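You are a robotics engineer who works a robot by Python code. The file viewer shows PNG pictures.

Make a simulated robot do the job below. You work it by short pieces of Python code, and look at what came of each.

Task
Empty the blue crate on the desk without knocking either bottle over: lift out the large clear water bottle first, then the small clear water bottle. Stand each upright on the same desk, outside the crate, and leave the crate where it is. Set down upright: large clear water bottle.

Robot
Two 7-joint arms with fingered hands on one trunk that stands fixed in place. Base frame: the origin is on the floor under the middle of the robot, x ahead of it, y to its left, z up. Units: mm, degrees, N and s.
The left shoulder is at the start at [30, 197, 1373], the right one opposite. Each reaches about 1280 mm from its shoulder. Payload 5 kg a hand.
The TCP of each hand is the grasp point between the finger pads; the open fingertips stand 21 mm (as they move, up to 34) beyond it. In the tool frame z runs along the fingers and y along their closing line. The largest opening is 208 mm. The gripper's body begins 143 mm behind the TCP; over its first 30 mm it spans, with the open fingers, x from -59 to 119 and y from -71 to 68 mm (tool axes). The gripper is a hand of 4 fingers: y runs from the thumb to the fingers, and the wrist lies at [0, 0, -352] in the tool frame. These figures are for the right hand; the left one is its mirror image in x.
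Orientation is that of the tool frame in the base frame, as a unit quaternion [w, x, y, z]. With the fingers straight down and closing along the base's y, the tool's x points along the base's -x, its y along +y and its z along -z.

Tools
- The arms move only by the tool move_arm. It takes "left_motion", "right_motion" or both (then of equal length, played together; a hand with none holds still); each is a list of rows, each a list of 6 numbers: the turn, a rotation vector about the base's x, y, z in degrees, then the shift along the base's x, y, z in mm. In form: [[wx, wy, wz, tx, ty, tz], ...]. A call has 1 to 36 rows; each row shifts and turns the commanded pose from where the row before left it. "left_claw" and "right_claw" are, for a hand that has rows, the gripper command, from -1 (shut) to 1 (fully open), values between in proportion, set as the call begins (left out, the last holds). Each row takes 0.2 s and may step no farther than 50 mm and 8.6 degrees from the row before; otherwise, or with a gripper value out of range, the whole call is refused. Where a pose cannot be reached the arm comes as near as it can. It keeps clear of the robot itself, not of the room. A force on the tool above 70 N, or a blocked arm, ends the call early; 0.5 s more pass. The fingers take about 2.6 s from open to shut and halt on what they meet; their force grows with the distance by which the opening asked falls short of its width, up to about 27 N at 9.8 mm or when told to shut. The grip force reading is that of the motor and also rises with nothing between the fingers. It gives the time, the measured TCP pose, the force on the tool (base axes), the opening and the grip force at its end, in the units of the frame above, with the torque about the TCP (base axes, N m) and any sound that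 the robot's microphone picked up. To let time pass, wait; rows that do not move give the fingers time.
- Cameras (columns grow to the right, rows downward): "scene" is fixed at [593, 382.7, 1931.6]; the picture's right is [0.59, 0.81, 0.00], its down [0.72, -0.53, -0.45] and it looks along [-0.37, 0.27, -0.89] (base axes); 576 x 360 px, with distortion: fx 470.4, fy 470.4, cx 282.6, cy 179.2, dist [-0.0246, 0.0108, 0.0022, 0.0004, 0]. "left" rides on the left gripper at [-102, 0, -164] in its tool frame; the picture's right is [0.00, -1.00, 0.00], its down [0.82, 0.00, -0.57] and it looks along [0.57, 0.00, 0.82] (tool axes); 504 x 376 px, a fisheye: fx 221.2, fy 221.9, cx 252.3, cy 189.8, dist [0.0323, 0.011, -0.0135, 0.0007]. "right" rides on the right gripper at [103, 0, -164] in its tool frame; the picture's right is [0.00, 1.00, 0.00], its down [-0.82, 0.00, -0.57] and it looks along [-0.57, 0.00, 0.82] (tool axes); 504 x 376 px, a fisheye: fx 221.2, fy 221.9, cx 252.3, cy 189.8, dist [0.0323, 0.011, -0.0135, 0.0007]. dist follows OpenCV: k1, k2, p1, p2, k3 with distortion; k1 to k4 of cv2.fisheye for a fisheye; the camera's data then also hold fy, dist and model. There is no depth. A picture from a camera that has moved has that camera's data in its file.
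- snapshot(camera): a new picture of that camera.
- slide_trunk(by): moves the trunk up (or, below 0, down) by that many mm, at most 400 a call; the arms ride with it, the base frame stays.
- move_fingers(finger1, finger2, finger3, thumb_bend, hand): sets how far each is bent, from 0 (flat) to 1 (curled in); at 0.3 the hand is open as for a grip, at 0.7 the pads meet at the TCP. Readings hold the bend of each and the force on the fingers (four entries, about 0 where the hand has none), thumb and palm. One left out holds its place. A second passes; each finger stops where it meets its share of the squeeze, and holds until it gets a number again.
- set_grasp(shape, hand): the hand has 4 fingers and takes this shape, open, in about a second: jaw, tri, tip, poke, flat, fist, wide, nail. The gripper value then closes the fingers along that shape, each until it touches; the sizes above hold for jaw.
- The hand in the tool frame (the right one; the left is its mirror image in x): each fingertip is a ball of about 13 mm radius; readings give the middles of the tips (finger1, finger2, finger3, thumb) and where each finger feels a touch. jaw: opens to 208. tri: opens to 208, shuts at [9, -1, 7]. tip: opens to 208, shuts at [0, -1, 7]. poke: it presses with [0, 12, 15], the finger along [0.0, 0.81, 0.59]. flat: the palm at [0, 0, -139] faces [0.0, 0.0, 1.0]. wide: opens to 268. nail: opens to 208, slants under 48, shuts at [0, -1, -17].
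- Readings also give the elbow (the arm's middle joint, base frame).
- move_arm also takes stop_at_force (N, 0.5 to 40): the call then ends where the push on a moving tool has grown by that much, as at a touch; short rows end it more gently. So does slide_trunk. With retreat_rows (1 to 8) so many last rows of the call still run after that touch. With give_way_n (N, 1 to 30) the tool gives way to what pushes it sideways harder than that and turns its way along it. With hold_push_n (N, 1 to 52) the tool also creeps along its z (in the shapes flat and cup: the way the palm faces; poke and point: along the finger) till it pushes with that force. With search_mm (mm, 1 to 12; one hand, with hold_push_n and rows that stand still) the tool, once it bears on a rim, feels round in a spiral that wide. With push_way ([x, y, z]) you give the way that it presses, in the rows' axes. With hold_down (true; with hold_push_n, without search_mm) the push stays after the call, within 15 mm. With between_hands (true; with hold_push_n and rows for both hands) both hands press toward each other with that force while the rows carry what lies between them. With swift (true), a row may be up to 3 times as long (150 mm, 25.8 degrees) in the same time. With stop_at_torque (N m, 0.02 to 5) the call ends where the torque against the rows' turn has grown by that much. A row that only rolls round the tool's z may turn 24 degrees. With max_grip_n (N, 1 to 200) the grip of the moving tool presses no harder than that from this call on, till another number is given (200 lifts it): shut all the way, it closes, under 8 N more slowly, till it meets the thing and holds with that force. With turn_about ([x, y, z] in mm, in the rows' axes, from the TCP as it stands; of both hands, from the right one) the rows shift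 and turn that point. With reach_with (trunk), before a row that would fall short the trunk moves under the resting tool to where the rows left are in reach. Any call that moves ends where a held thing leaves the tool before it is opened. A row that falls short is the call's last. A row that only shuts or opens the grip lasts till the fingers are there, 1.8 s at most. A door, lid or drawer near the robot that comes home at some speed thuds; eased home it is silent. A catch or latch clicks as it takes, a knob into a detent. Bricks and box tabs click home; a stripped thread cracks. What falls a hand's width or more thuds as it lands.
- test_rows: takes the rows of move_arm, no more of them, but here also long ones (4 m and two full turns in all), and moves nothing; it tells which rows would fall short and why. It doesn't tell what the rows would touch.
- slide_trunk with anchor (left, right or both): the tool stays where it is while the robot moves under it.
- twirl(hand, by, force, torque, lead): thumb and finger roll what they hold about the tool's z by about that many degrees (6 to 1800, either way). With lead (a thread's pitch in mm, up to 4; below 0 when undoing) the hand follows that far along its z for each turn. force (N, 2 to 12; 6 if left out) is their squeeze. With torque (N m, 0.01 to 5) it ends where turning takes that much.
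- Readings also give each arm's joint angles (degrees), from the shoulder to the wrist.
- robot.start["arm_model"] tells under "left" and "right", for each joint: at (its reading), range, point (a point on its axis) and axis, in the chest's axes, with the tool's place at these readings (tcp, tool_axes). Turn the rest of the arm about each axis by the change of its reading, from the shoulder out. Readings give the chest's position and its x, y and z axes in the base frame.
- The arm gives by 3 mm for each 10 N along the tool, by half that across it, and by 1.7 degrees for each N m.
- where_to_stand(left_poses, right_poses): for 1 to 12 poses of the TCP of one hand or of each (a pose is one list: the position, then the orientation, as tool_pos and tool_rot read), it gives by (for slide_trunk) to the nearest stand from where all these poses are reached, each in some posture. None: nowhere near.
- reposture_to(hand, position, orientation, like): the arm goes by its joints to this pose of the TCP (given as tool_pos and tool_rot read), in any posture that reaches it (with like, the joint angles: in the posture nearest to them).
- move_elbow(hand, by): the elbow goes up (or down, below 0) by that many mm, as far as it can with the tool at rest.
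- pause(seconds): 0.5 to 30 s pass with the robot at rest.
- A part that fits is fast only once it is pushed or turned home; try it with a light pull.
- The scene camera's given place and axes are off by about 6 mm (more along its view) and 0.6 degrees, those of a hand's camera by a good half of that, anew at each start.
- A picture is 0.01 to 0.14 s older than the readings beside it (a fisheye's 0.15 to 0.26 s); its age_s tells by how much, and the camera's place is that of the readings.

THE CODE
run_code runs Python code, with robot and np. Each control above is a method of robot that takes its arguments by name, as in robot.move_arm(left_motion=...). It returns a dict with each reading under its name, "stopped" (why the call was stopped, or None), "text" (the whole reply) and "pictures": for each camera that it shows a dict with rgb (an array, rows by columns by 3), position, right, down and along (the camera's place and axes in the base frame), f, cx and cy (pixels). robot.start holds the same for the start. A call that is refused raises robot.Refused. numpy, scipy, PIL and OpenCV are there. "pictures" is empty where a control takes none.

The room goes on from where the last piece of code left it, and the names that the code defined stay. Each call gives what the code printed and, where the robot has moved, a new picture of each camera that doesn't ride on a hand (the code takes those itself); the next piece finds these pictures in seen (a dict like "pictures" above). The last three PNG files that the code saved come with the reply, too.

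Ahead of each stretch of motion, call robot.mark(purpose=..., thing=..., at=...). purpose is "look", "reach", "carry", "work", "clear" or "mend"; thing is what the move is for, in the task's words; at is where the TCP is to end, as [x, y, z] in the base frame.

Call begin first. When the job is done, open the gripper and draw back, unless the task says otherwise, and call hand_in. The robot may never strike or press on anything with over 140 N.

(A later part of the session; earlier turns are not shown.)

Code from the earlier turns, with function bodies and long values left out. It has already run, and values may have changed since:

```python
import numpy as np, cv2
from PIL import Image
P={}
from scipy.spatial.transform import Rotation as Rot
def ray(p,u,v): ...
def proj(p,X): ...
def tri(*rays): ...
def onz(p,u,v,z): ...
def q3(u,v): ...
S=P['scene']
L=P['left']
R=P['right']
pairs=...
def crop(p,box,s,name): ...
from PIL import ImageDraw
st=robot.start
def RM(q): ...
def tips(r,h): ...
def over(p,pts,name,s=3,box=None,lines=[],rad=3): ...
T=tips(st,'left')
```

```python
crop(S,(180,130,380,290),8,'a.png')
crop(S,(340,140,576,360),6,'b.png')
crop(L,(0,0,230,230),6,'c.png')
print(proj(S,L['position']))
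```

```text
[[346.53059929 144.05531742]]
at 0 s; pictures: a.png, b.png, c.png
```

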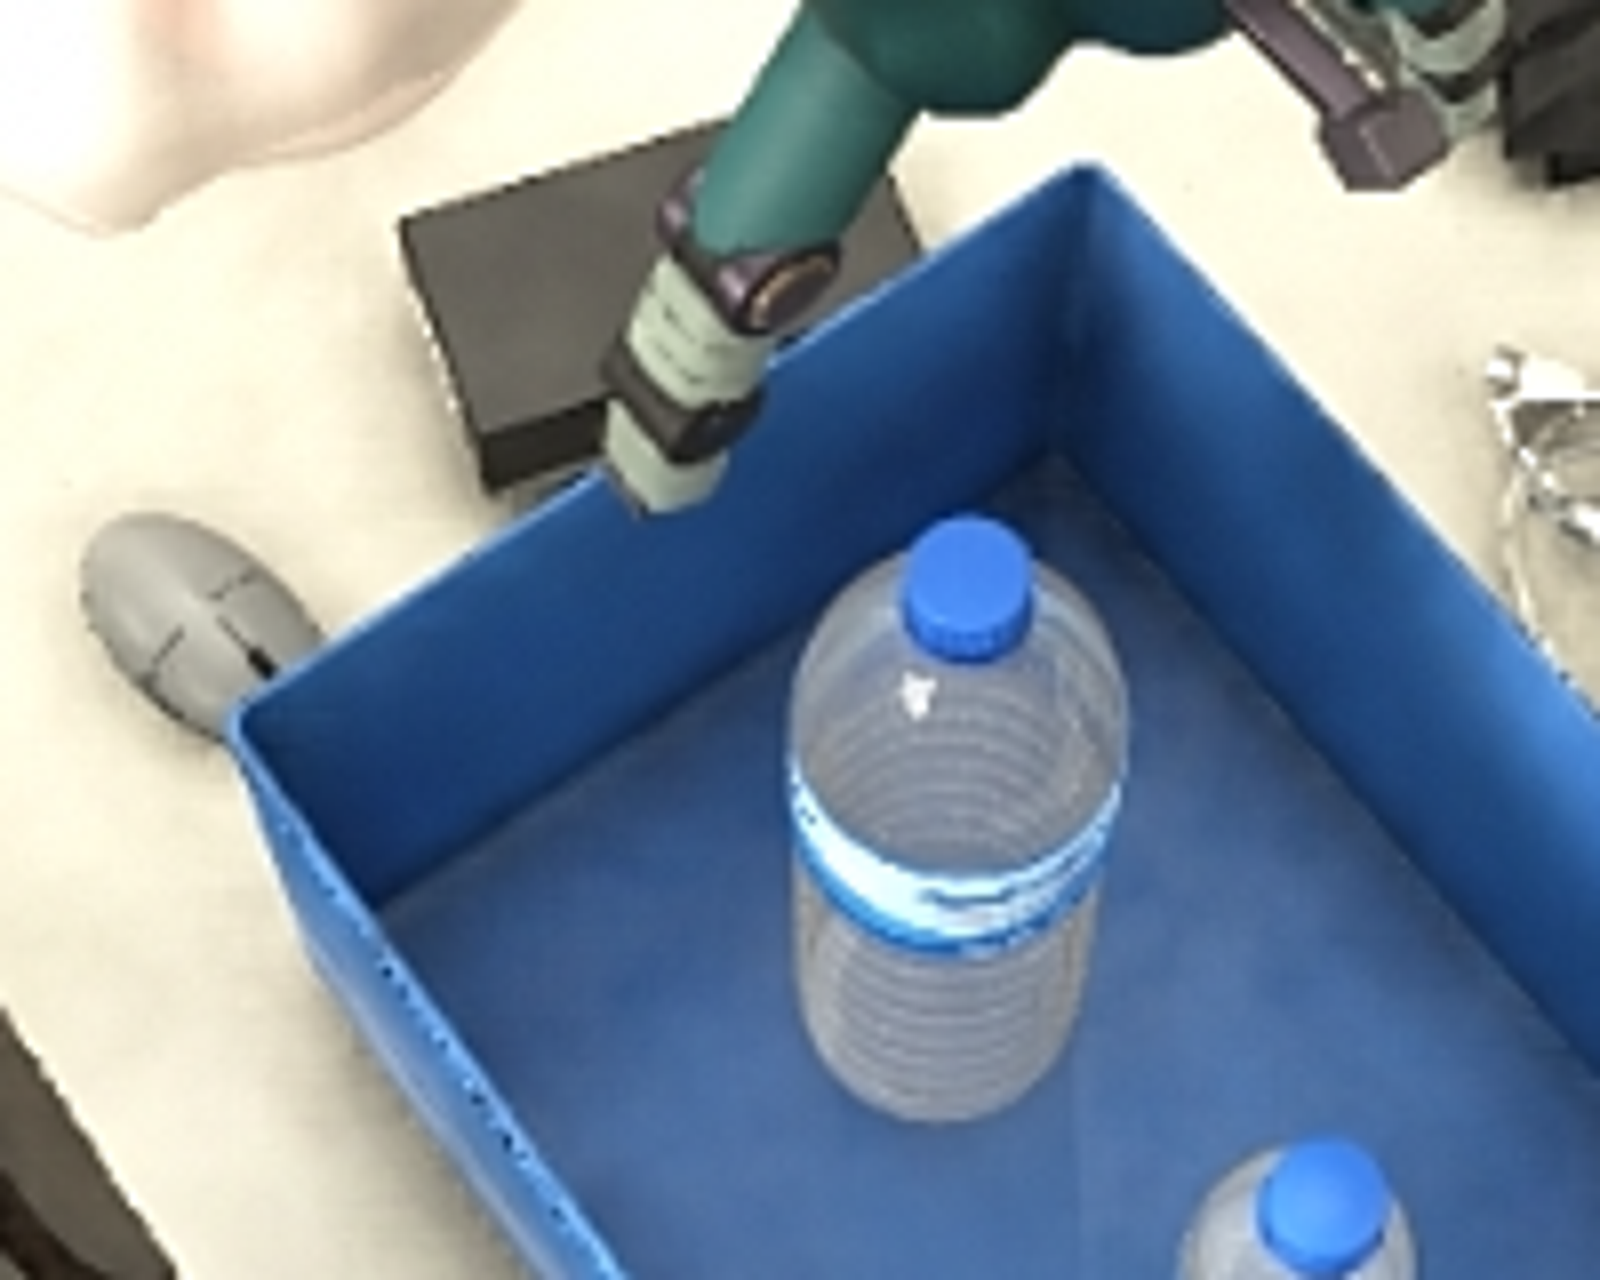

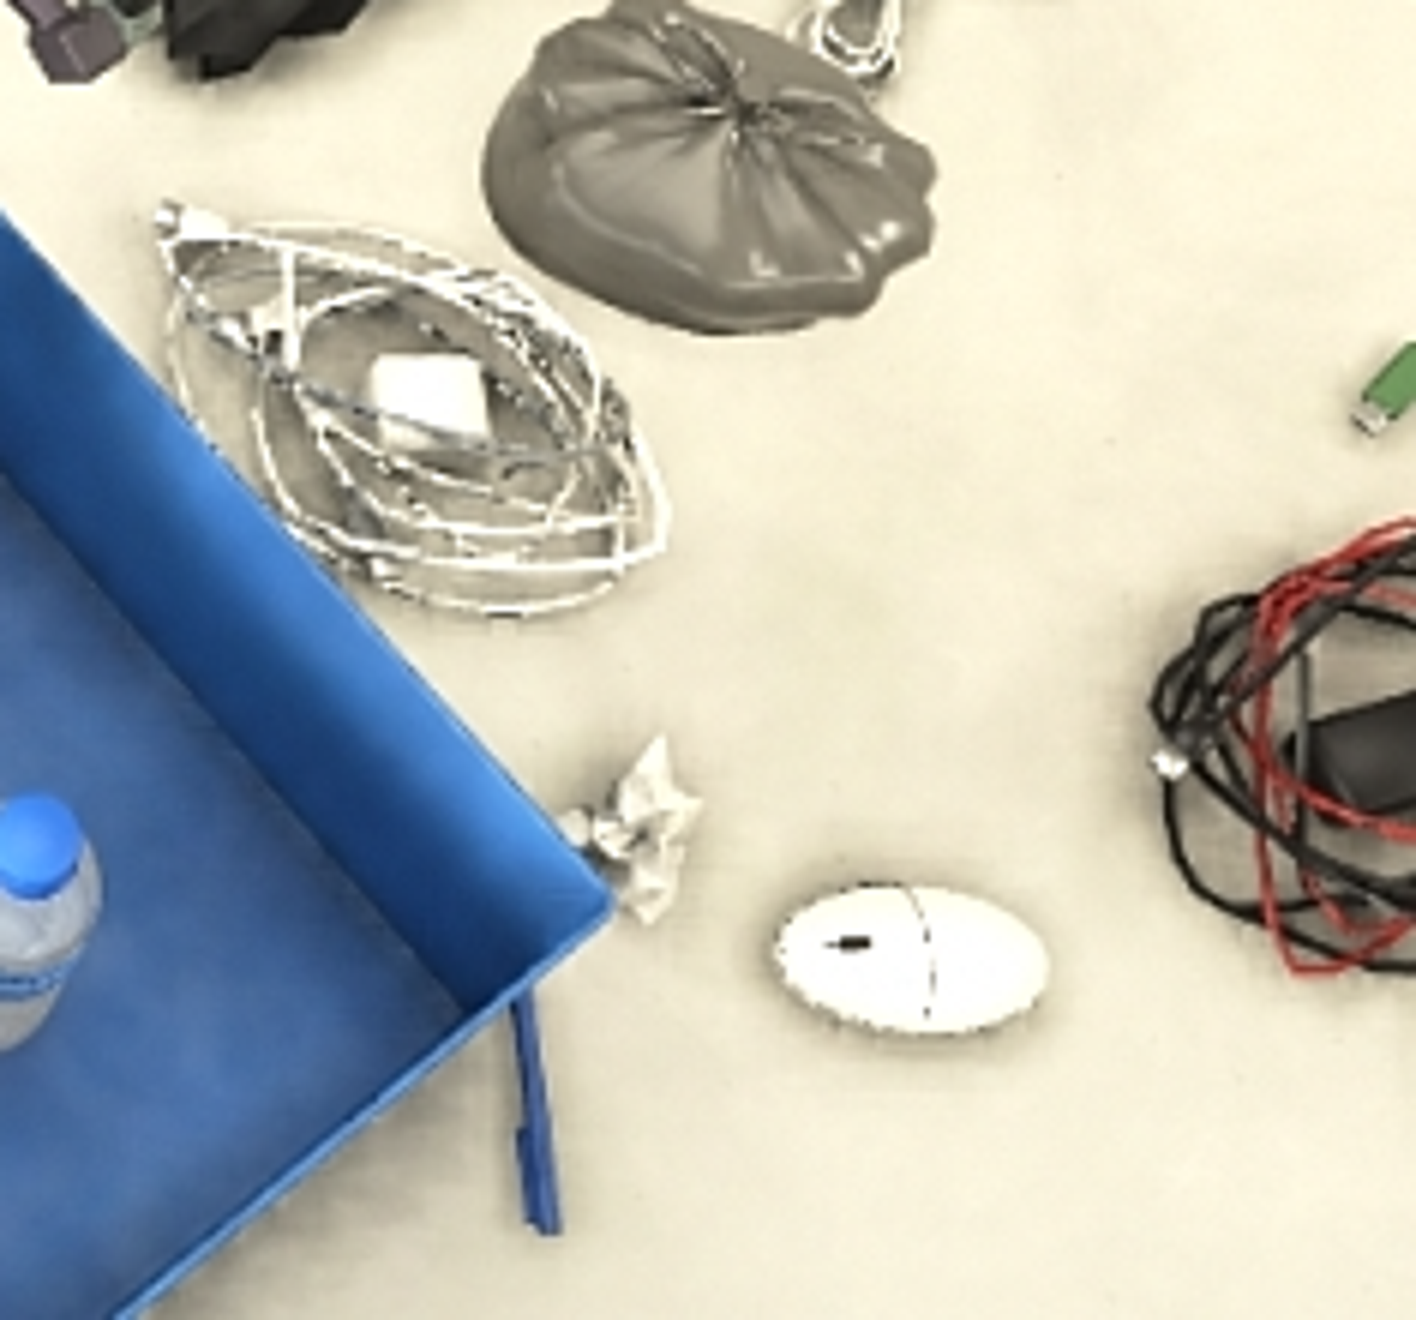

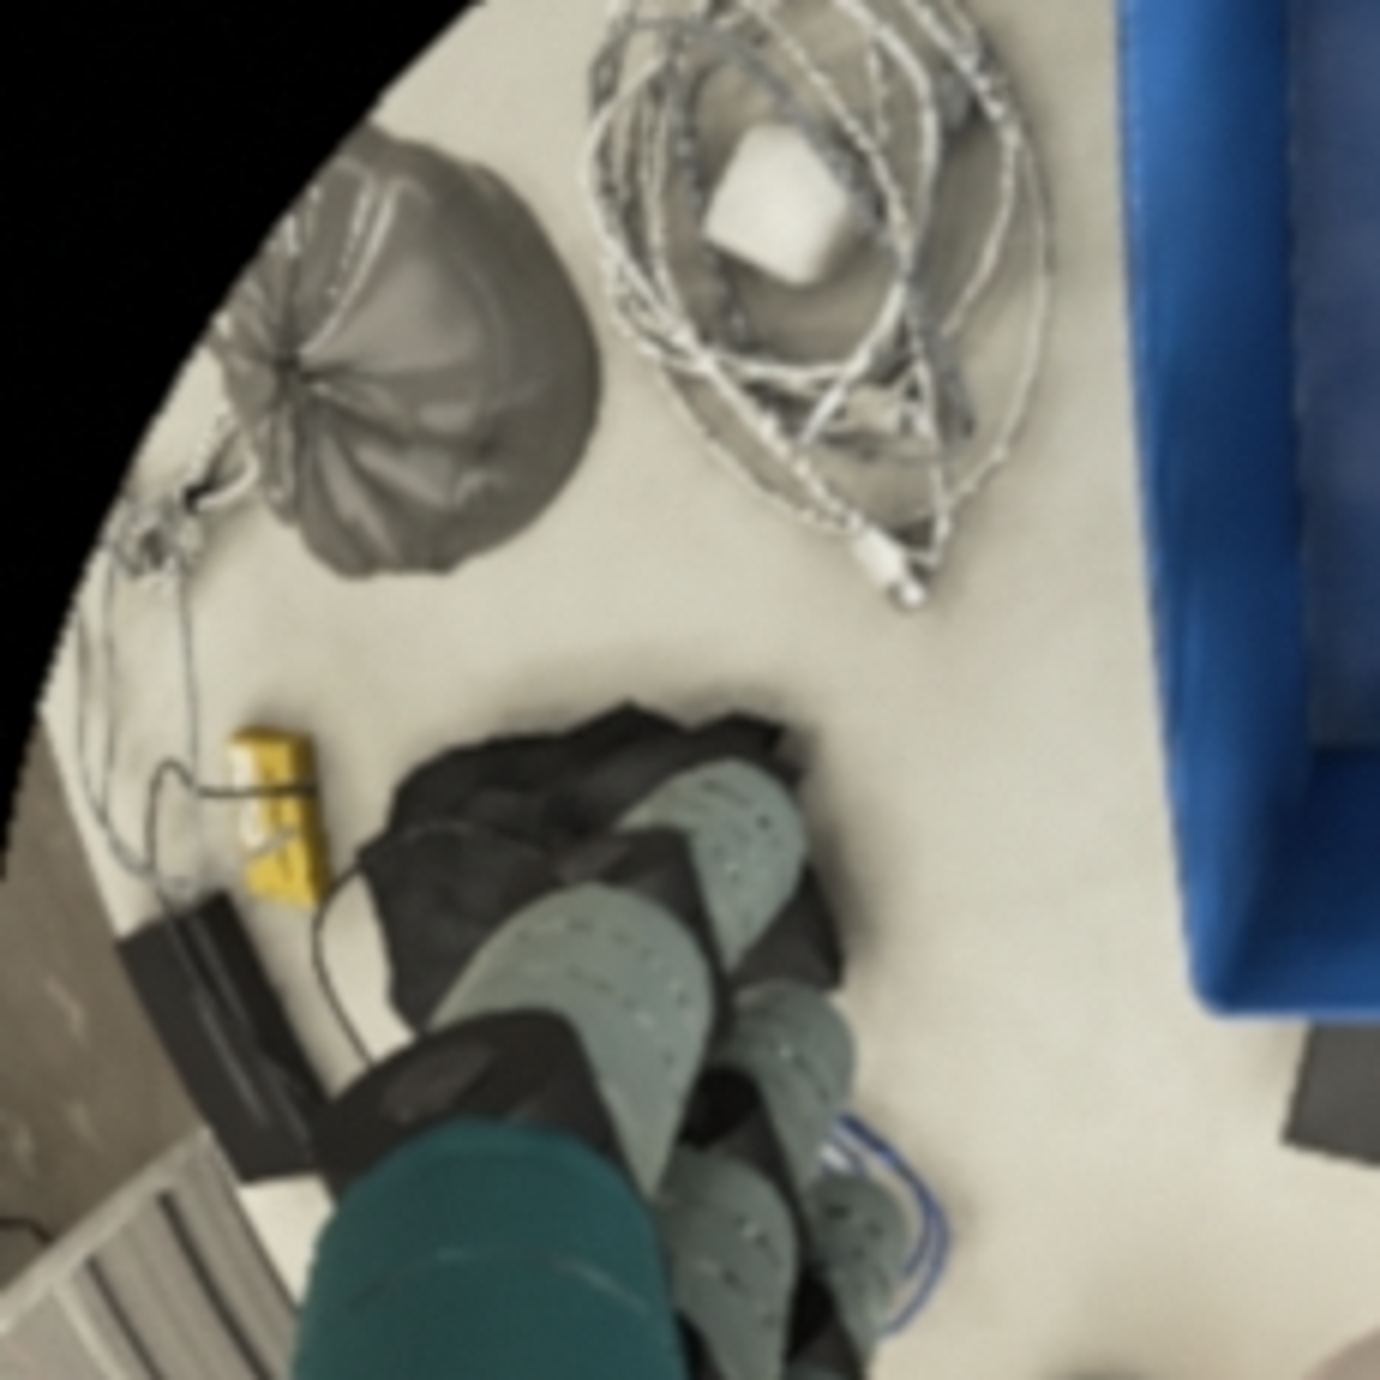

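```python
from scipy.optimize import least_squares
def qc(u,v,s,x0=0,y0=0): return ((u+.5)/s-.5+x0,(v+.5)/s-.5+y0)
def adj(p,x):
    q=dict(p); Rm=Rot.from_rotvec(np.radians(x[3:6])).as_matrix()
    q['position']=p['position']+x[:3]
    for k in('right','down','along'): q[k]=Rm@p[k]
    return q
sa=lambda u,v:qc(u,v,8,180,130); sb=lambda u,v:qc(u,v,6,340,140); lc=lambda u,v:qc(u,v,6); lb=lambda u,v:qc(u,v,4,60,0); rc=lambda u,v:qc(u,v,5,300,0)
obs={
'cap':{'S':sa(969,570),'L':lb(1250,374)},
'rimFL':{'S':sa(1088,162),'L':lb(566,673)},
'rimNL':{'S':sa(232,718),'L':lb(1345,688)},
'floorFL':{'S':sa(1056,450),'L':lb(636,498)},
'bb1':{'S':sa(400,219),'L':lb(882,825)},
'bb2':{'S':sa(480,432),'L':lb(936,705)},
'knot':{'S':sb(742,112),'L':lc(285,372)},
'usb':{'S':sb(165,215),'L':lc(908,595)},
'charger':{'S':sb(430,400),'L':lc(775,200)},
'lid':{'S':q3(527,122),'L':q3(742,908)},
'bx':{'S':q3(1428,185),'L':lc(118,942)},
'pen':{'S':sb(545,1233),'R':rc(870,668)},
'chairknob':{'S':q3(22,292),'L':q3(1311,680)},
'wheel':{'S':sb(853,943),'R':rc(1016,703)},
}
known=[('S',T[3],qc(348,775,8,220,90),2.0),('S',L['position'],qc(1062,465,8,220,90),3.0),('L',T[3],lb(1256,704),1.5),('L',T[0],lb(250,558),1.5)]
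cams={'S':S,'L':L,'R':R}
names=list(obs)
X0=np.array([tri(*[ray(cams[c],*uv) for c,uv in obs[n].items()])[0] for n in names])
def res(x):
    C={c:adj(cams[c],x[6*i:6*i+6]) for i,c in enumerate('SLR')}
    X=x[18:].reshape(-1,3); r=[]
    for i,n in enumerate(names):
        for c,uv in obs[n].items(): r+=list((proj(C[c],X[i])[0]-uv)/0.5)
    for c,Y,uv,s in known: r+=list((proj(C[c],Y)[0]-uv)/s)
    r+=list(x[:3]/5)+list(x[3:6]/.45)+list(x[6:9]/2.5)+list(x[9:12]/.25)+list(x[12:15]/2.5)+list(x[15:18]/.25)
    r.append((X[1,2]-X[2,2])/1.5)
    r.append((X[4,2]-X[5,2])/1.5)
    return np.array(r)
sol=least_squares(res,np.r_[np.zeros(18),X0.ravel()],loss='soft_l1')
print(sol.x[:18].reshape(3,6).round(2)); X=sol.x[18:].reshape(-1,3)
rr=res(sol.x)
for i,n in enumerate(names): print(n,X[i].round(1),(rr[4*i:4*i+4]*.5).round(1))
S2=adj(S,sol.x[:6]);L2=adj(L,sol.x[6:12]);R2=adj(R,sol.x[12:18])
```

```text
[[-2.95 -4.63 -2.14  0.59  0.43  0.03]
 [-0.93  0.48 -0.73 -0.26  0.01  0.22]
 [ 0.79 -0.09 -0.01 -0.01 -0.06 -0.14]]
cap [ 288.9  649.  1068.5] [0.1 0.1 0.  0. ]
rimFL [153.7 804.7 936.7] [ 0.1 -0.2  0.1 -0.1]
rimNL [153.6 493.1 936.8] [-0.2 -0.7  0.1 -0.5]
floorFL [157.4 803.2 747. ] [0. 0. 0. 0.]
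bb1 [-36.7 658.8 787.5] [-0.1 -0.2  0.  -0.2]
bb2 [ 50.2 634.5 787.4] [ 0.  -0.1  0.1 -0.1]
knot [ 362.5 1164.9  821.3] [ 0.  -0.2  0.1 -0.1]
usb [224.3 952.4 746. ] [ 0. -0.  0. -0.]
charger [373.4 976.5 766.3] [-0.1  0.1 -0.1  0. ]
lid [-471.1  744.6  828.1] [ 0.  -0.1  0.1 -0. ]
bx [ 119.9 1512.9  758.3] [0.3 0.5 0.1 0.9]
pen [665.7 775.3 731.5] [ 0.  0.  0. -0.]
chairknob [-201.4  277.4 1175.6] [-1.000e-01  1.700e+00 -4.000e-01  1.259e+02]
wheel [657.6 954.5 752.8] [-0.1 -0.1 -0.1  0.1]
at 0 s; pictures: none, as the robot has not moved
```

```python
del obs['chairknob']; names=list(obs)
X0=np.array([tri(*[ray(cams[c],*uv) for c,uv in obs[n].items()])[0] for n in names])
sol=least_squares(res,np.r_[np.zeros(18),X0.ravel()],loss='soft_l1')
print(sol.x[:18].reshape(3,6).round(2)); X=sol.x[18:].reshape(-1,3)
rr=res(sol.x)
for i,n in enumerate(names): print(n,X[i].round(1),(rr[4*i:4*i+4]*.5).round(1))
cal=sol.x[:18].copy()
S2=adj(S,sol.x[:6]);L2=adj(L,sol.x[6:12]);R2=adj(R,sol.x[12:18])
def ortho(p,z,name,xr=(-300,1000),yr=(250,1450),s=1.0):
    xs=np.arange(xr[0],xr[1],1/s); ys=np.arange(yr[1],yr[0],-1/s)
    XX,YY=np.meshgrid(xs,ys); uv=proj(p,np.stack([XX.ravel(),YY.ravel(),np.full(XX.size,z)],1)).astype(np.float32).reshape(*XX.shape,2)
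    im=Image.fromarray(cv2.remap(p['rgb'],uv[...,0],uv[...,1],cv2.INTER_CUBIC)); d=ImageDraw.Draw(im)
    for x in range(int(np.ceil(xr[0]/100))*100,xr[1],100): d.line([((x-xr[0])*s,0),((x-xr[0])*s,im.height)],fill=(255,0,0)); d.text(((x-xr[0])*s+2,2),str(x),fill=(255,0,0))
    for y in range(int(np.ceil(yr[0]/100))*100,yr[1],100): d.line([(0,(yr[1]-y)*s),(im.width,(yr[1]-y)*s)],fill=(255,0,0)); d.text((2,(yr[1]-y)*s+2),str(y),fill=(255,0,0))
    im.save(name)
ortho(S2,738,'a.png')
zr=X[1,2]
print('rim FR',onz(S2,*sb(612,900),zr),'rim NR',onz(R2,*rc(897,590),zr),'floor NR',onz(R2,*rc(597,452),738))
c1=lambda u,v:qc(u,v,8,250,180)
for z in (900,920,940,960): print(z,onz(S2,*c1(768,792),z))
for z in (740,747): print('base small',onz(S2,*c1(692,985),z),'base large',onz(S2,*c1(381,580),z))
```

```text
[[-3.63 -0.34  0.17  0.38  0.43 -0.05]
 [-0.83 -0.48 -1.02 -0.06  0.06  0.2 ]
 [ 0.8  -0.09 -0.01 -0.01 -0.06 -0.15]]
cap [ 289.2  650.3 1070.8] [0.1 0.1 0.  0.1]
rimFL [153.9 804.9 937.5] [-0.2  0.1 -0.1 -0. ]
rimNL [153.6 494.2 937.3] [-0.1 -0.3  0.1 -0.2]
floorFL [157.2 803.9 747.2] [0. 0. 0. 0.]
bb1 [-36.9 659.6 787.9] [-0.  -0.  -0.  -0.1]
bb2 [ 50.1 635.4 787.9] [0.1 0.  0.  0.1]
knot [ 362.7 1165.   822.4] [ 0.  -0.5  0.2 -0.2]
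usb [223.3 954.9 742.5] [ 0.1 -0.1  0.1 -0. ]
charger [373.4 977.6 765.3] [-0.  0. -0.  0.]
lid [-470.7  745.8  829.3] [-0.   0.1 -0.1  0. ]
bx [ 123.3 1506.3  764.4] [0.2 0.3 0.1 0.4]
pen [665.7 775.3 731.5] [ 0.  0.  0. -0.]
wheel [657.8 954.4 752.9] [-0.1 -0.1 -0.1  0.2]
rim FR [585.6 806.9 937.5] rim NR [583.1 479.3 937.5] floor NR [583.  486.4 738. ]
900 [440.3 667.8 900. ]
920 [443.2 662.3 920. ]
940 [446.  656.8 940. ]
960 [448.9 651.2 960. ]
base small [450.4 653.2 740. ] base large [286.5 654.9 740. ]
base small [451.2 651.6 747. ] base large [288.2 653.3 747. ]
at 0 s; pictures: a.png
```

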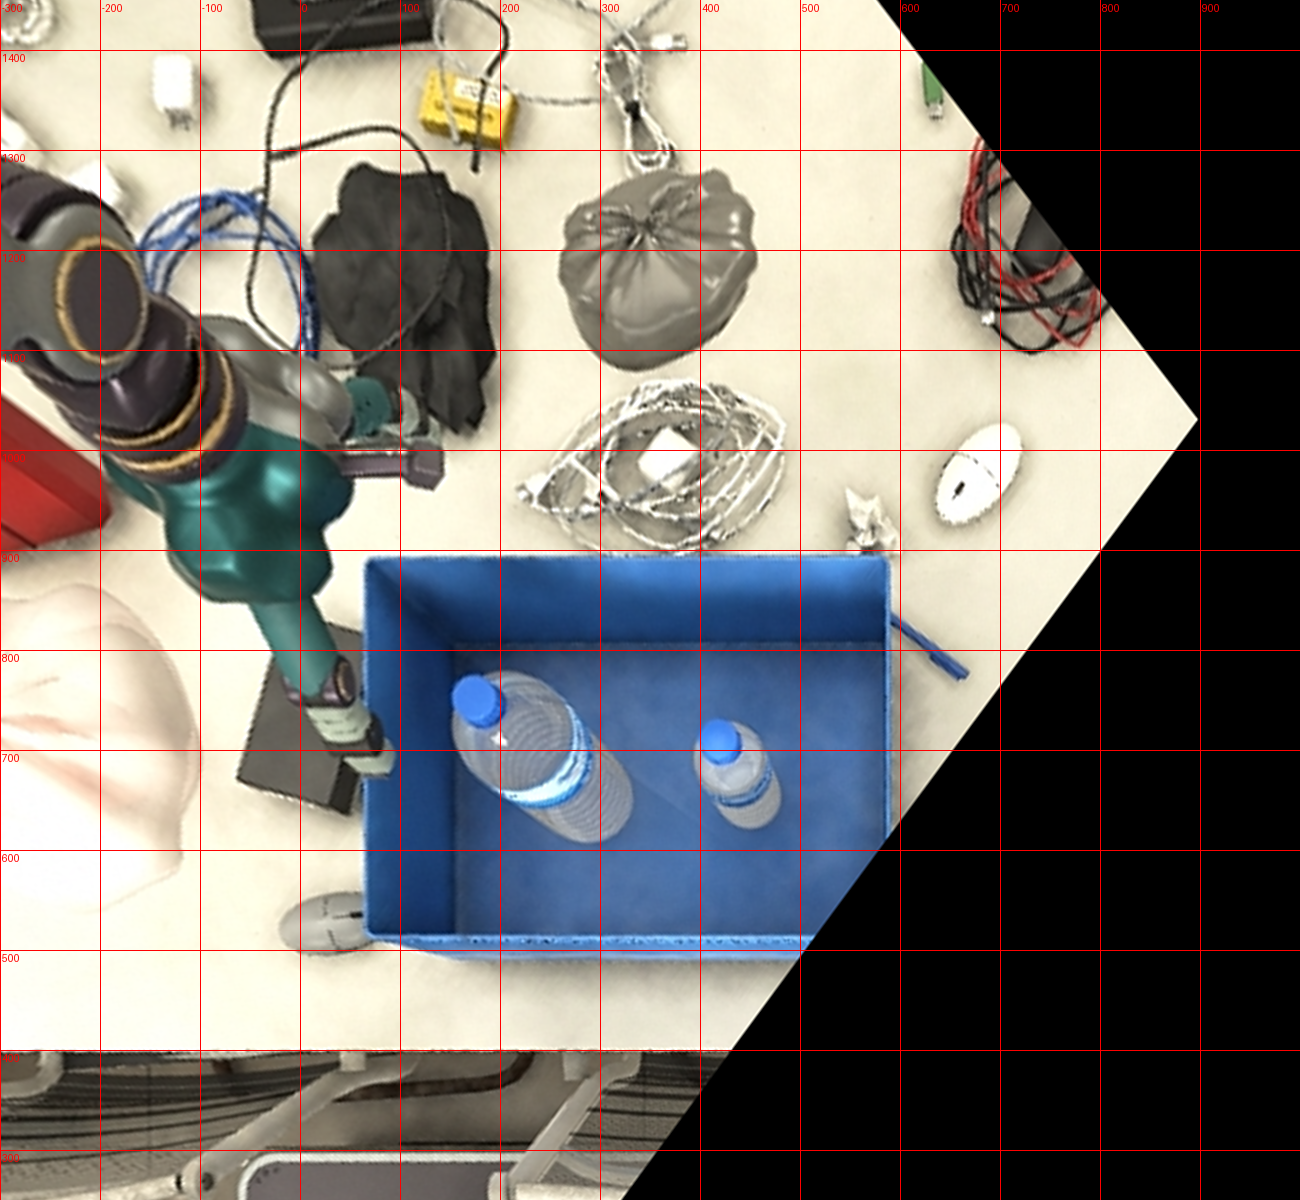

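```python
ortho(R2,735,'a.png',xr=(300,1500),yr=(200,1200))
ortho(L2,735,'b.png',xr=(-400,600),yr=(300,1300))
# bottle profile check
def circ(c,r,z,n=40): 
    a=np.linspace(0,2*np.pi,n); return np.stack([c[0]+r*np.cos(a),c[1]+r*np.sin(a),np.full(n,z)],1)
BL=np.array([289,650.5]);BS=np.array([449.5,650.5])
over(S2,[],'c.png',8,(260,180,380,330),lines=[circ(BL,15,1070),circ(BL,15,1055),circ(BL,44,750),circ(BL,44,930),circ(BL,44,985),circ(BS,16,962),circ(BS,30,750),circ(BS,30,900)])
```

```text
at 0 s; pictures: a.png, b.png, c.png
```

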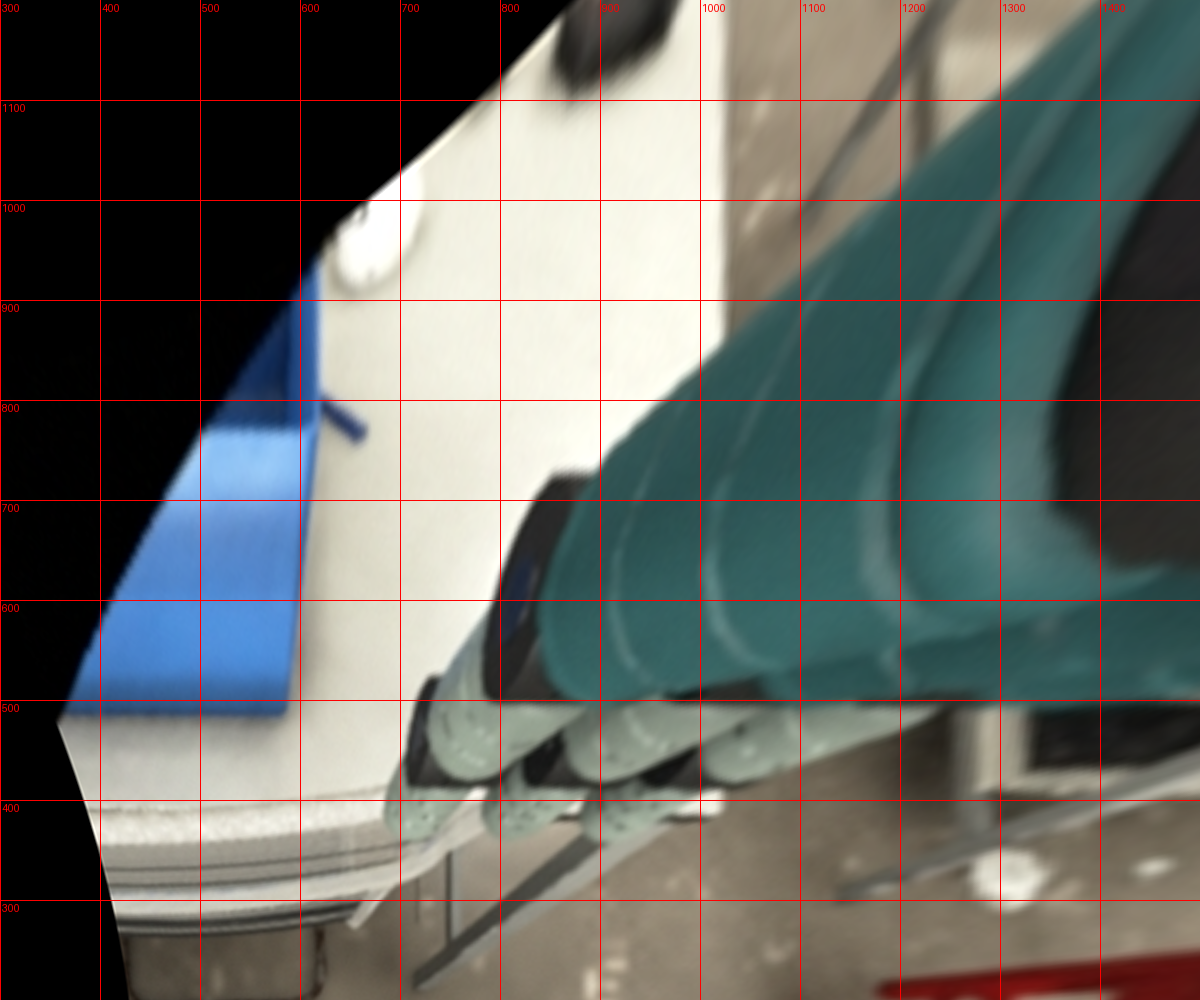

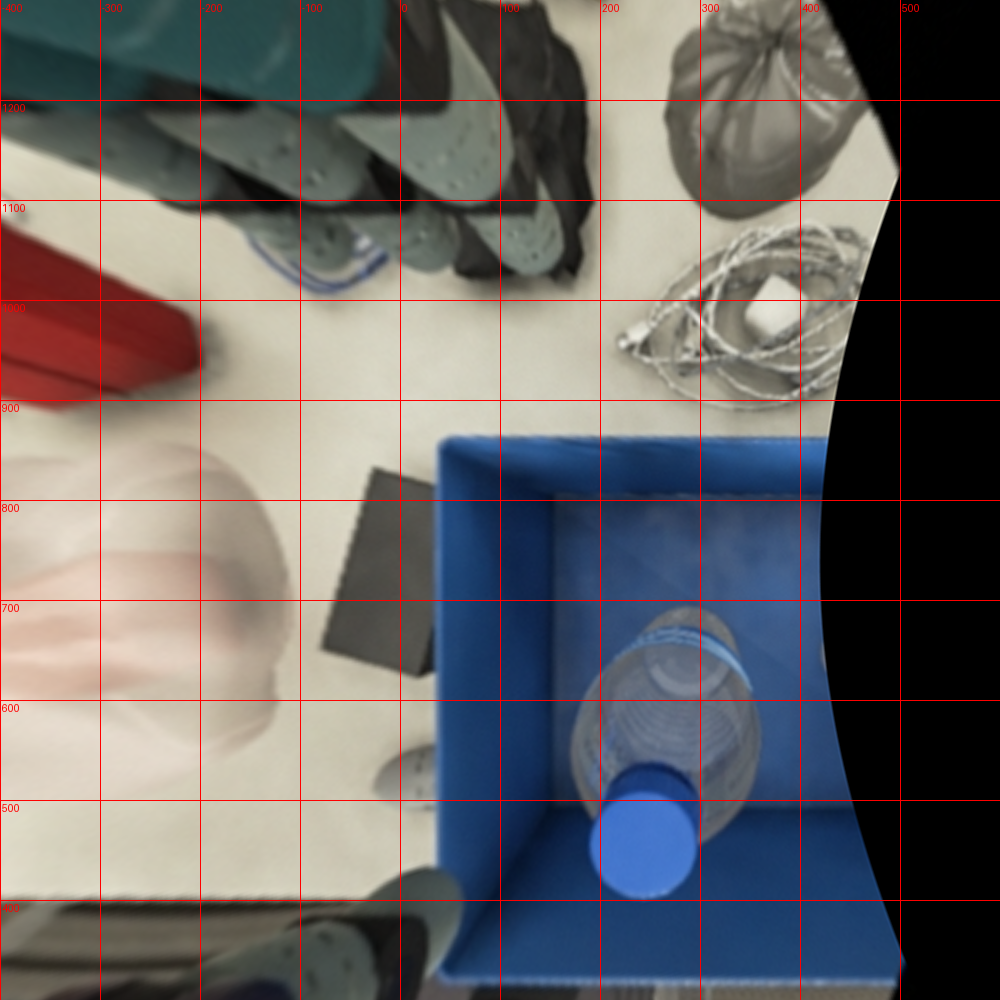

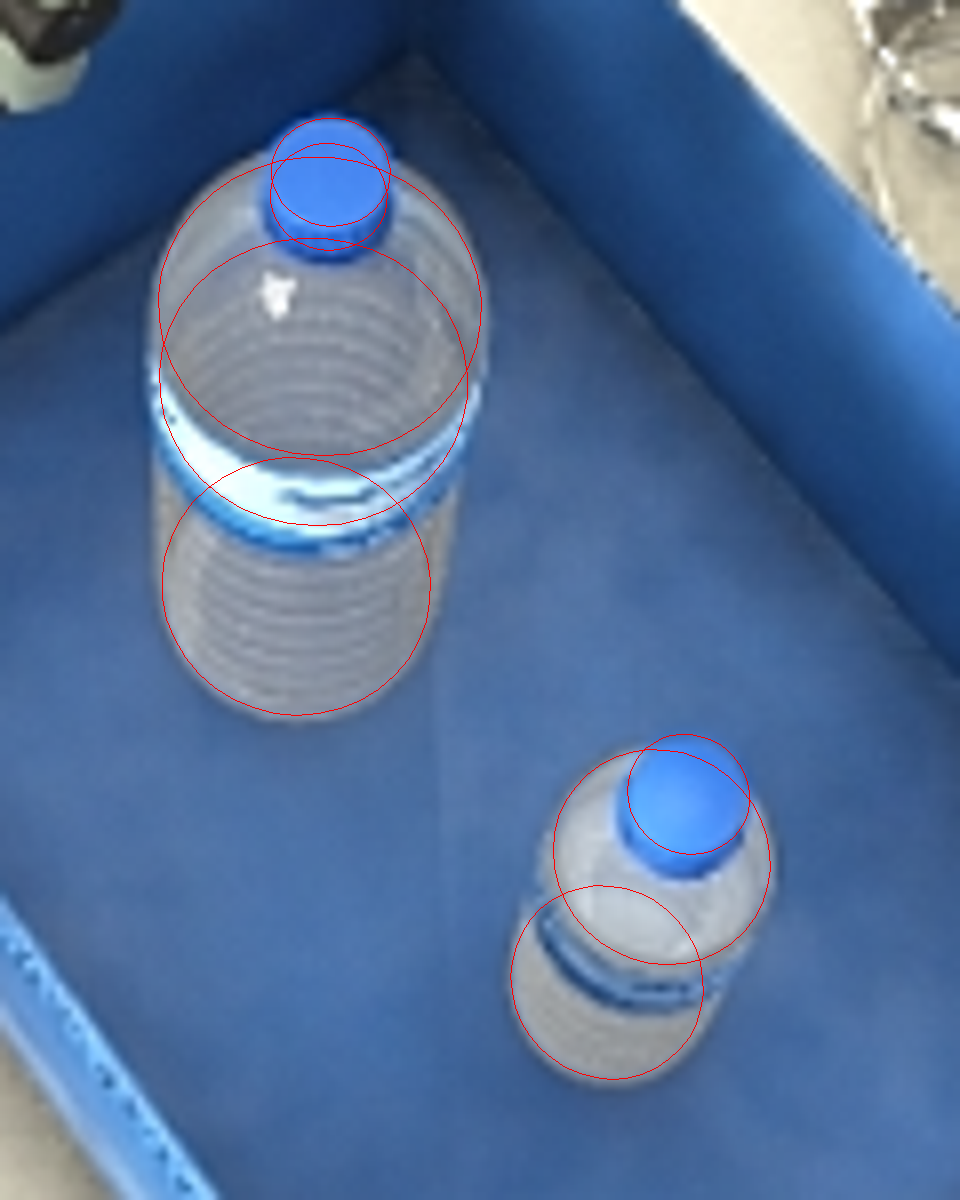

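```python
def path_rows(pts,step=38,rnd=60,rot=None,ramp=2.0):
    """polyline with rounded corners -> eased rows"""
    pts=[np.array(p,float) for p in pts]; D=[pts[0]]
    for i in range(1,len(pts)-1):
        a,b,c=pts[i-1],pts[i],pts[i+1]; r=rnd[i-1] if hasattr(rnd,'__len__') else rnd
        la,lc_=np.linalg.norm(a-b),np.linalg.norm(c-b)
        ra=min(r,la*(0.95 if i==1 else .5)); rc_=min(r,lc_*(0.95 if i==len(pts)-2 else .5))
        p0=b+(a-b)/la*ra; p2=b+(c-b)/lc_*rc_
        for t in np.linspace(0,1,25): D.append((1-t)**2*p0+2*t*(1-t)*b+t*t*p2)
    D.append(pts[-1]); D=np.array(D)
    s=np.r_[0,np.cumsum(np.linalg.norm(np.diff(D,axis=0),axis=1))]; Ltot=s[-1]
    n=1
    while True:
        k=np.arange(n)+.5; w=np.minimum(1,np.minimum(k,n-k)/ramp); 
        if Ltot*w.max()/w.sum()<=step: break
        n+=1
    u=np.r_[0,np.cumsum(w)]/w.sum()
    Q=np.stack([np.interp(u*Ltot,s,D[:,j]) for j in range(3)],1)
    rv=np.zeros(3) if rot is None else np.array(rot,float)
    return [list(map(float,np.r_[rv*(u[i+1]-u[i]),Q[i+1]-Q[i]])) for i in range(n)]
def show(r):
    for k in ('stopped','clock','left_tool_pos','left_tool_rot','left_ft_force','left_torque','left_finger_gap','left_grasp_force','left_finger forces','left_fingertips','left_joint angles','left_elbow'): print(k,r.get(k))
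    for l in r['text'].splitlines():
        if any(w in l.lower() for w in('sound','heard','touch','thud')): print(l)
p0=np.array(st['left_tool_pos'])
W=[p0,(289,650,1050),(289,650,968),(289,650,1215),(30,920,1215),(30,920,960),(30,920,1130),(450,650,1100),(450,650,880),(450,650,1120),(715,620,1120),(715,620,872),(715,620,1060)]
rows=[[0,0,0,*map(float,np.subtract(b,a))] for a,b in zip(W[:-1],W[1:])]
print(robot.test_rows(left_motion=rows)['text'])
```

```text
every row is in reach
left fingertips at the last pose, as now bent (base frame): [[752.0, 736.0, 1055.0], [715.0, 736.0, 1055.0], [678.0, 736.0, 1055.0], [715.0, 499.0, 1056.0]]
at 0 s; pictures: scene
```

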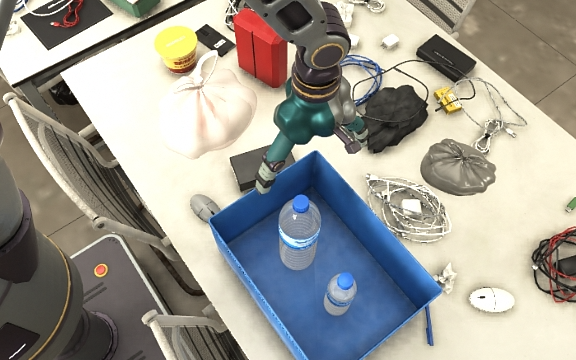

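```python
cmd=p0.copy()
def go(pts,step=38,rnd=60,rot=None,ramp=2.0,tail=0,**kw):
    global cmd
    rows=path_rows([cmd]+list(pts),step,rnd,rot,ramp)+[[0.]*6]*tail
    r=robot.move_arm(left_motion=rows,**kw)
    cmd=np.array(pts[-1],float) if r['stopped'] is None else np.array(r['left_tool_pos'])
    print(len(rows),'rows'); show(r); return r
def leftcam(r=None):
    s=robot.snapshot(camera='left'); p=s['pictures']['left']
    return adj(p,cal[6:12])
robot.mark(purpose="reach",thing="large clear water bottle",at=[289,650,968])
r=go([(235,668,1052),(289,650,1040)],step=30,rnd=40)
L1=leftcam()
over(L1,[],'a.png',3,lines=[circ(BL,16,1070),circ(BL,46,750),circ(BL,46,980),circ(BS,16,958),circ(BS,32,750),circ(BS,32,895)])
```

```text
7 rows
stopped None
clock 2.7
left_tool_pos [288.5, 649.0, 1043.2]
left_tool_rot [0.0, 0.0, 1.0, -0.001]
left_ft_force [0.4, -0.1, 0.0]
left_torque [0.01, -0.02, 0.01]
left_finger_gap 207.9
left_grasp_force 0.1
left_finger forces [0.0, 0.1, 0.0, 0.1, 0.0, 0.0]
left_fingertips [[-36.0, 117.1, 7.2], [0.1, 117.0, 7.0], [36.6, 116.4, 8.2], [-0.4, -120.1, 6.2]]
left_joint angles [43.0, 12.5, -17.0, 122.8, -13.7, 28.5, 42.0]
left_elbow [127.7, 453.3, 1767.4]
at 3 s; pictures: scene, a.png
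```

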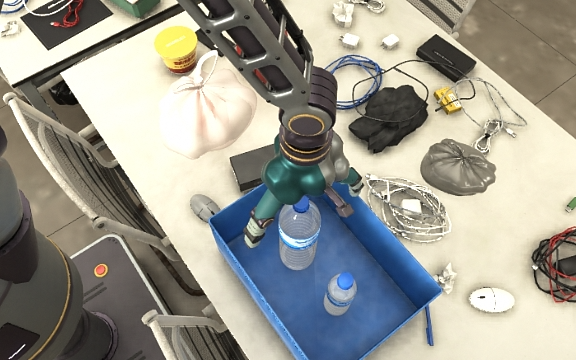

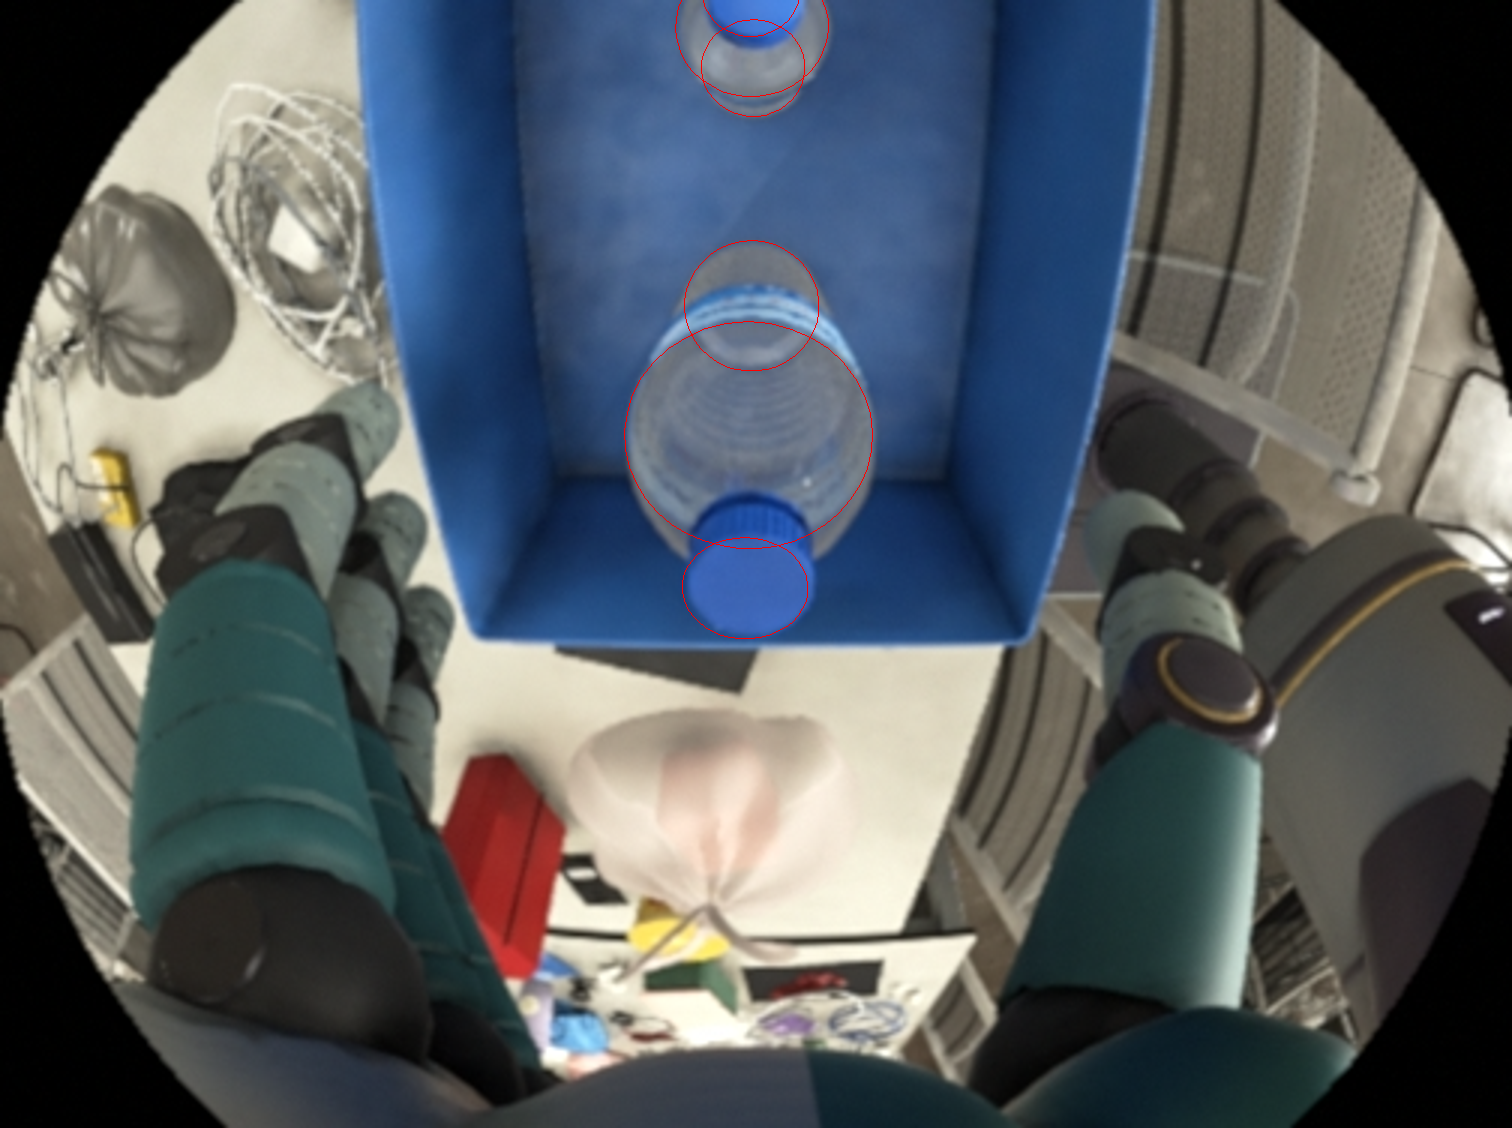

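```python
r=go([(290,651,966)],step=25,left_claw=0.3)
r=robot.move_arm(left_motion=[[0]*6],left_claw=-1); show(r)
L1=leftcam()
over(L1,[],'a.png',3,lines=[circ(BL,16,1070),circ(BL,46,750),circ(BL,46,980)])
```

```text
5 rows
stopped None
clock 4.8
left_tool_pos [288.1, 649.4, 968.6]
left_tool_rot [0.0, 0.0, 1.0, -0.001]
left_ft_force [0.4, 1.0, 0.3]
left_torque [-0.01, -0.03, -0.01]
left_finger_gap 134.6
left_grasp_force 0.2
left_finger forces [0.0, 0.0, 0.0, 0.0, 0.0, 0.1]
left_fingertips [[-36.6, 79.7, 9.1], [0.1, 79.9, 8.6], [36.9, 79.9, 9.1], [0.0, -83.2, 6.2]]
left_joint angles [45.6, 21.1, -16.5, 122.3, -11.4, 20.3, 40.0]
left_elbow [170.1, 492.9, 1724.3]
stopped None
clock 7.3
left_tool_pos [288.2, 649.5, 968.4]
left_tool_rot [0.0, 0.0, 1.0, -0.001]
left_ft_force [-0.4, 0.1, -0.6]
left_torque [0.01, -0.02, -0.03]
left_finger_gap 85.2
left_grasp_force 0.1
left_finger forces [0.0, 0.4, 0.1, 0.0, 0.3, 0.0]
left_fingertips [[-36.7, 46.7, 9.3], [0.2, 54.8, 8.1], [36.5, 46.6, 8.9], [0.1, -63.4, 6.2]]
left_joint angles [45.6, 21.1, -16.5, 122.3, -11.4, 20.2, 40.0]
left_elbow [170.1, 492.9, 1724.3]
at 7 s; pictures: scene, a.png
```

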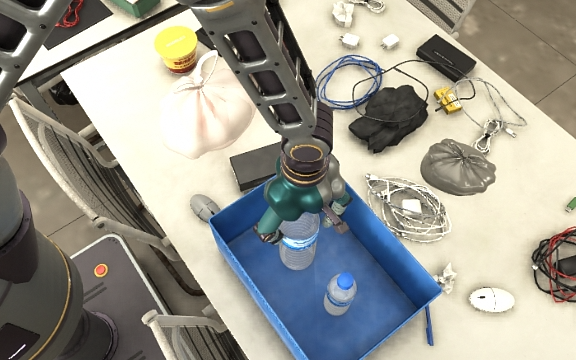

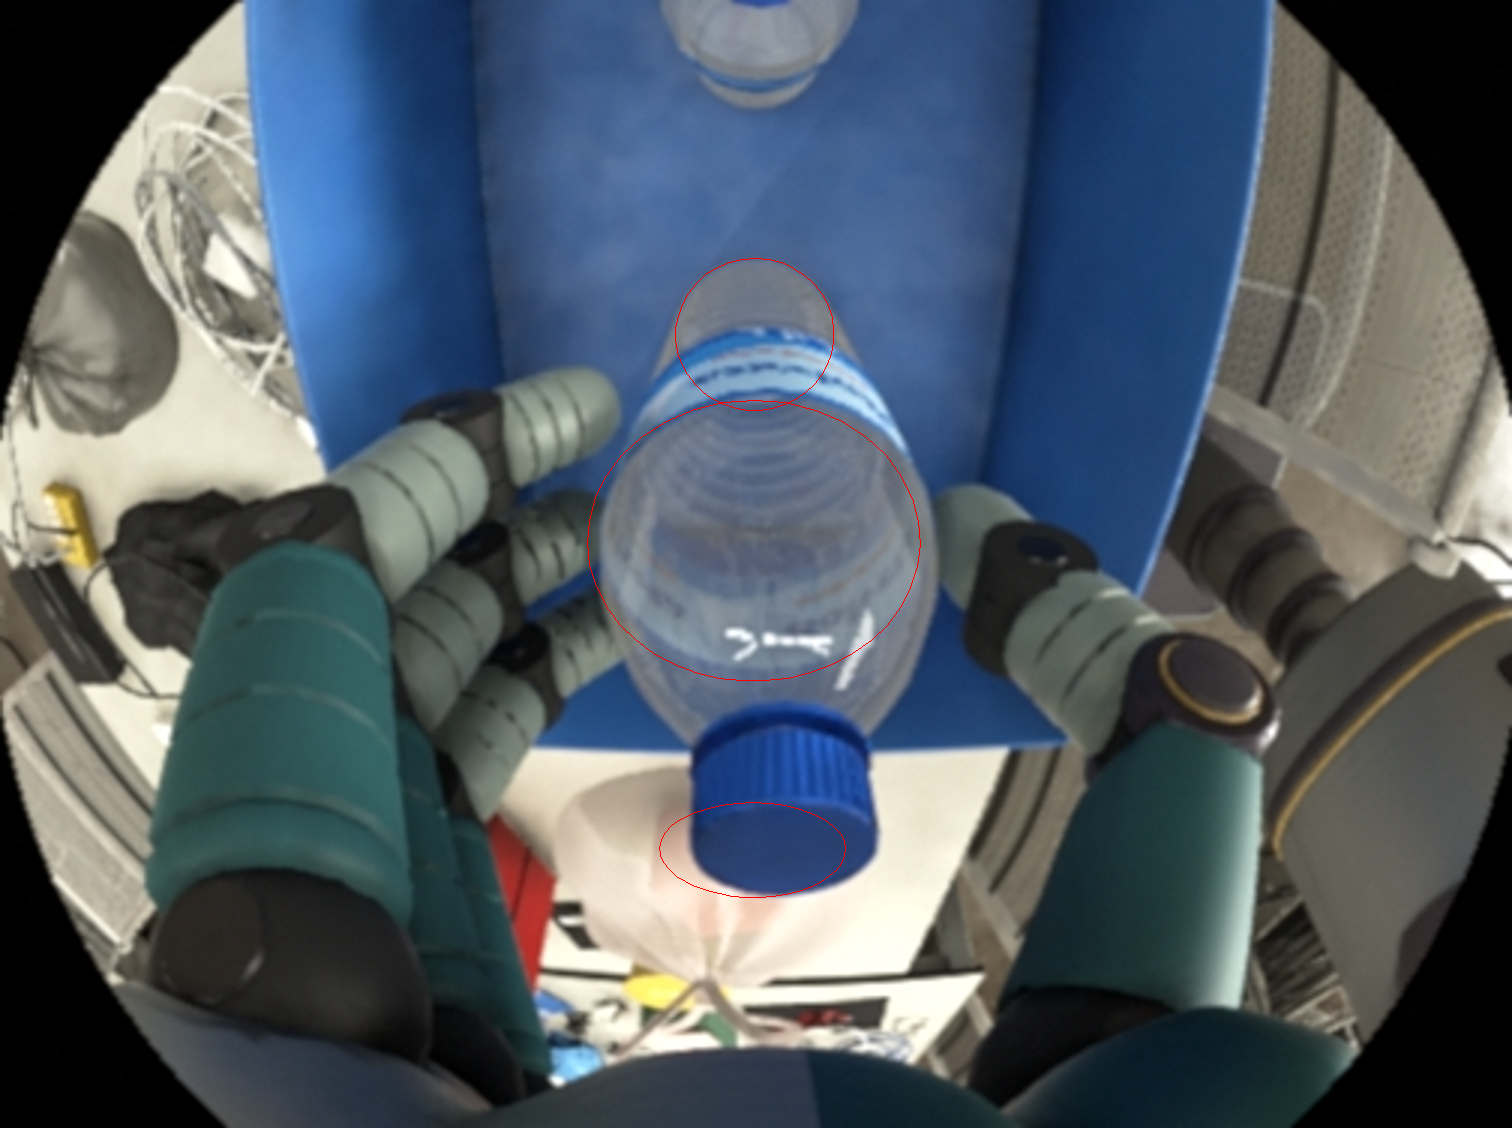

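```python
r=robot.pause(seconds=0.8); show(r)
L1=leftcam()
over(L1,[],'a.png',3,lines=[circ(BL,16,1070),circ(BL,46,750),circ(BL,46,980)])
```

```text
stopped None
clock 8.2
left_tool_pos [288.2, 649.5, 968.4]
left_tool_rot [0.0, 0.0, 1.0, -0.001]
left_ft_force [-0.1, 0.0, 0.1]
left_torque [0.01, -0.01, 0.0]
left_finger_gap 76.5
left_grasp_force 27.0
left_finger forces [3.3, 3.7, 3.4, 0.1, 10.8, 0.1]
left_fingertips [[-36.4, 38.1, 7.8], [0.2, 53.4, 8.1], [37.0, 38.8, 7.9], [0.2, -62.5, 6.2]]
left_joint angles [45.6, 21.1, -16.5, 122.3, -11.4, 20.2, 40.0]
left_elbow [170.1, 492.9, 1724.3]
left_touch: [[-27.7, 32.0, 8.7], [0.7, 41.6, 8.1], [28.7, 32.0, 8.2], [0.5, -49.7, 4.1]]
at 8 s; pictures: scene, a.png
```

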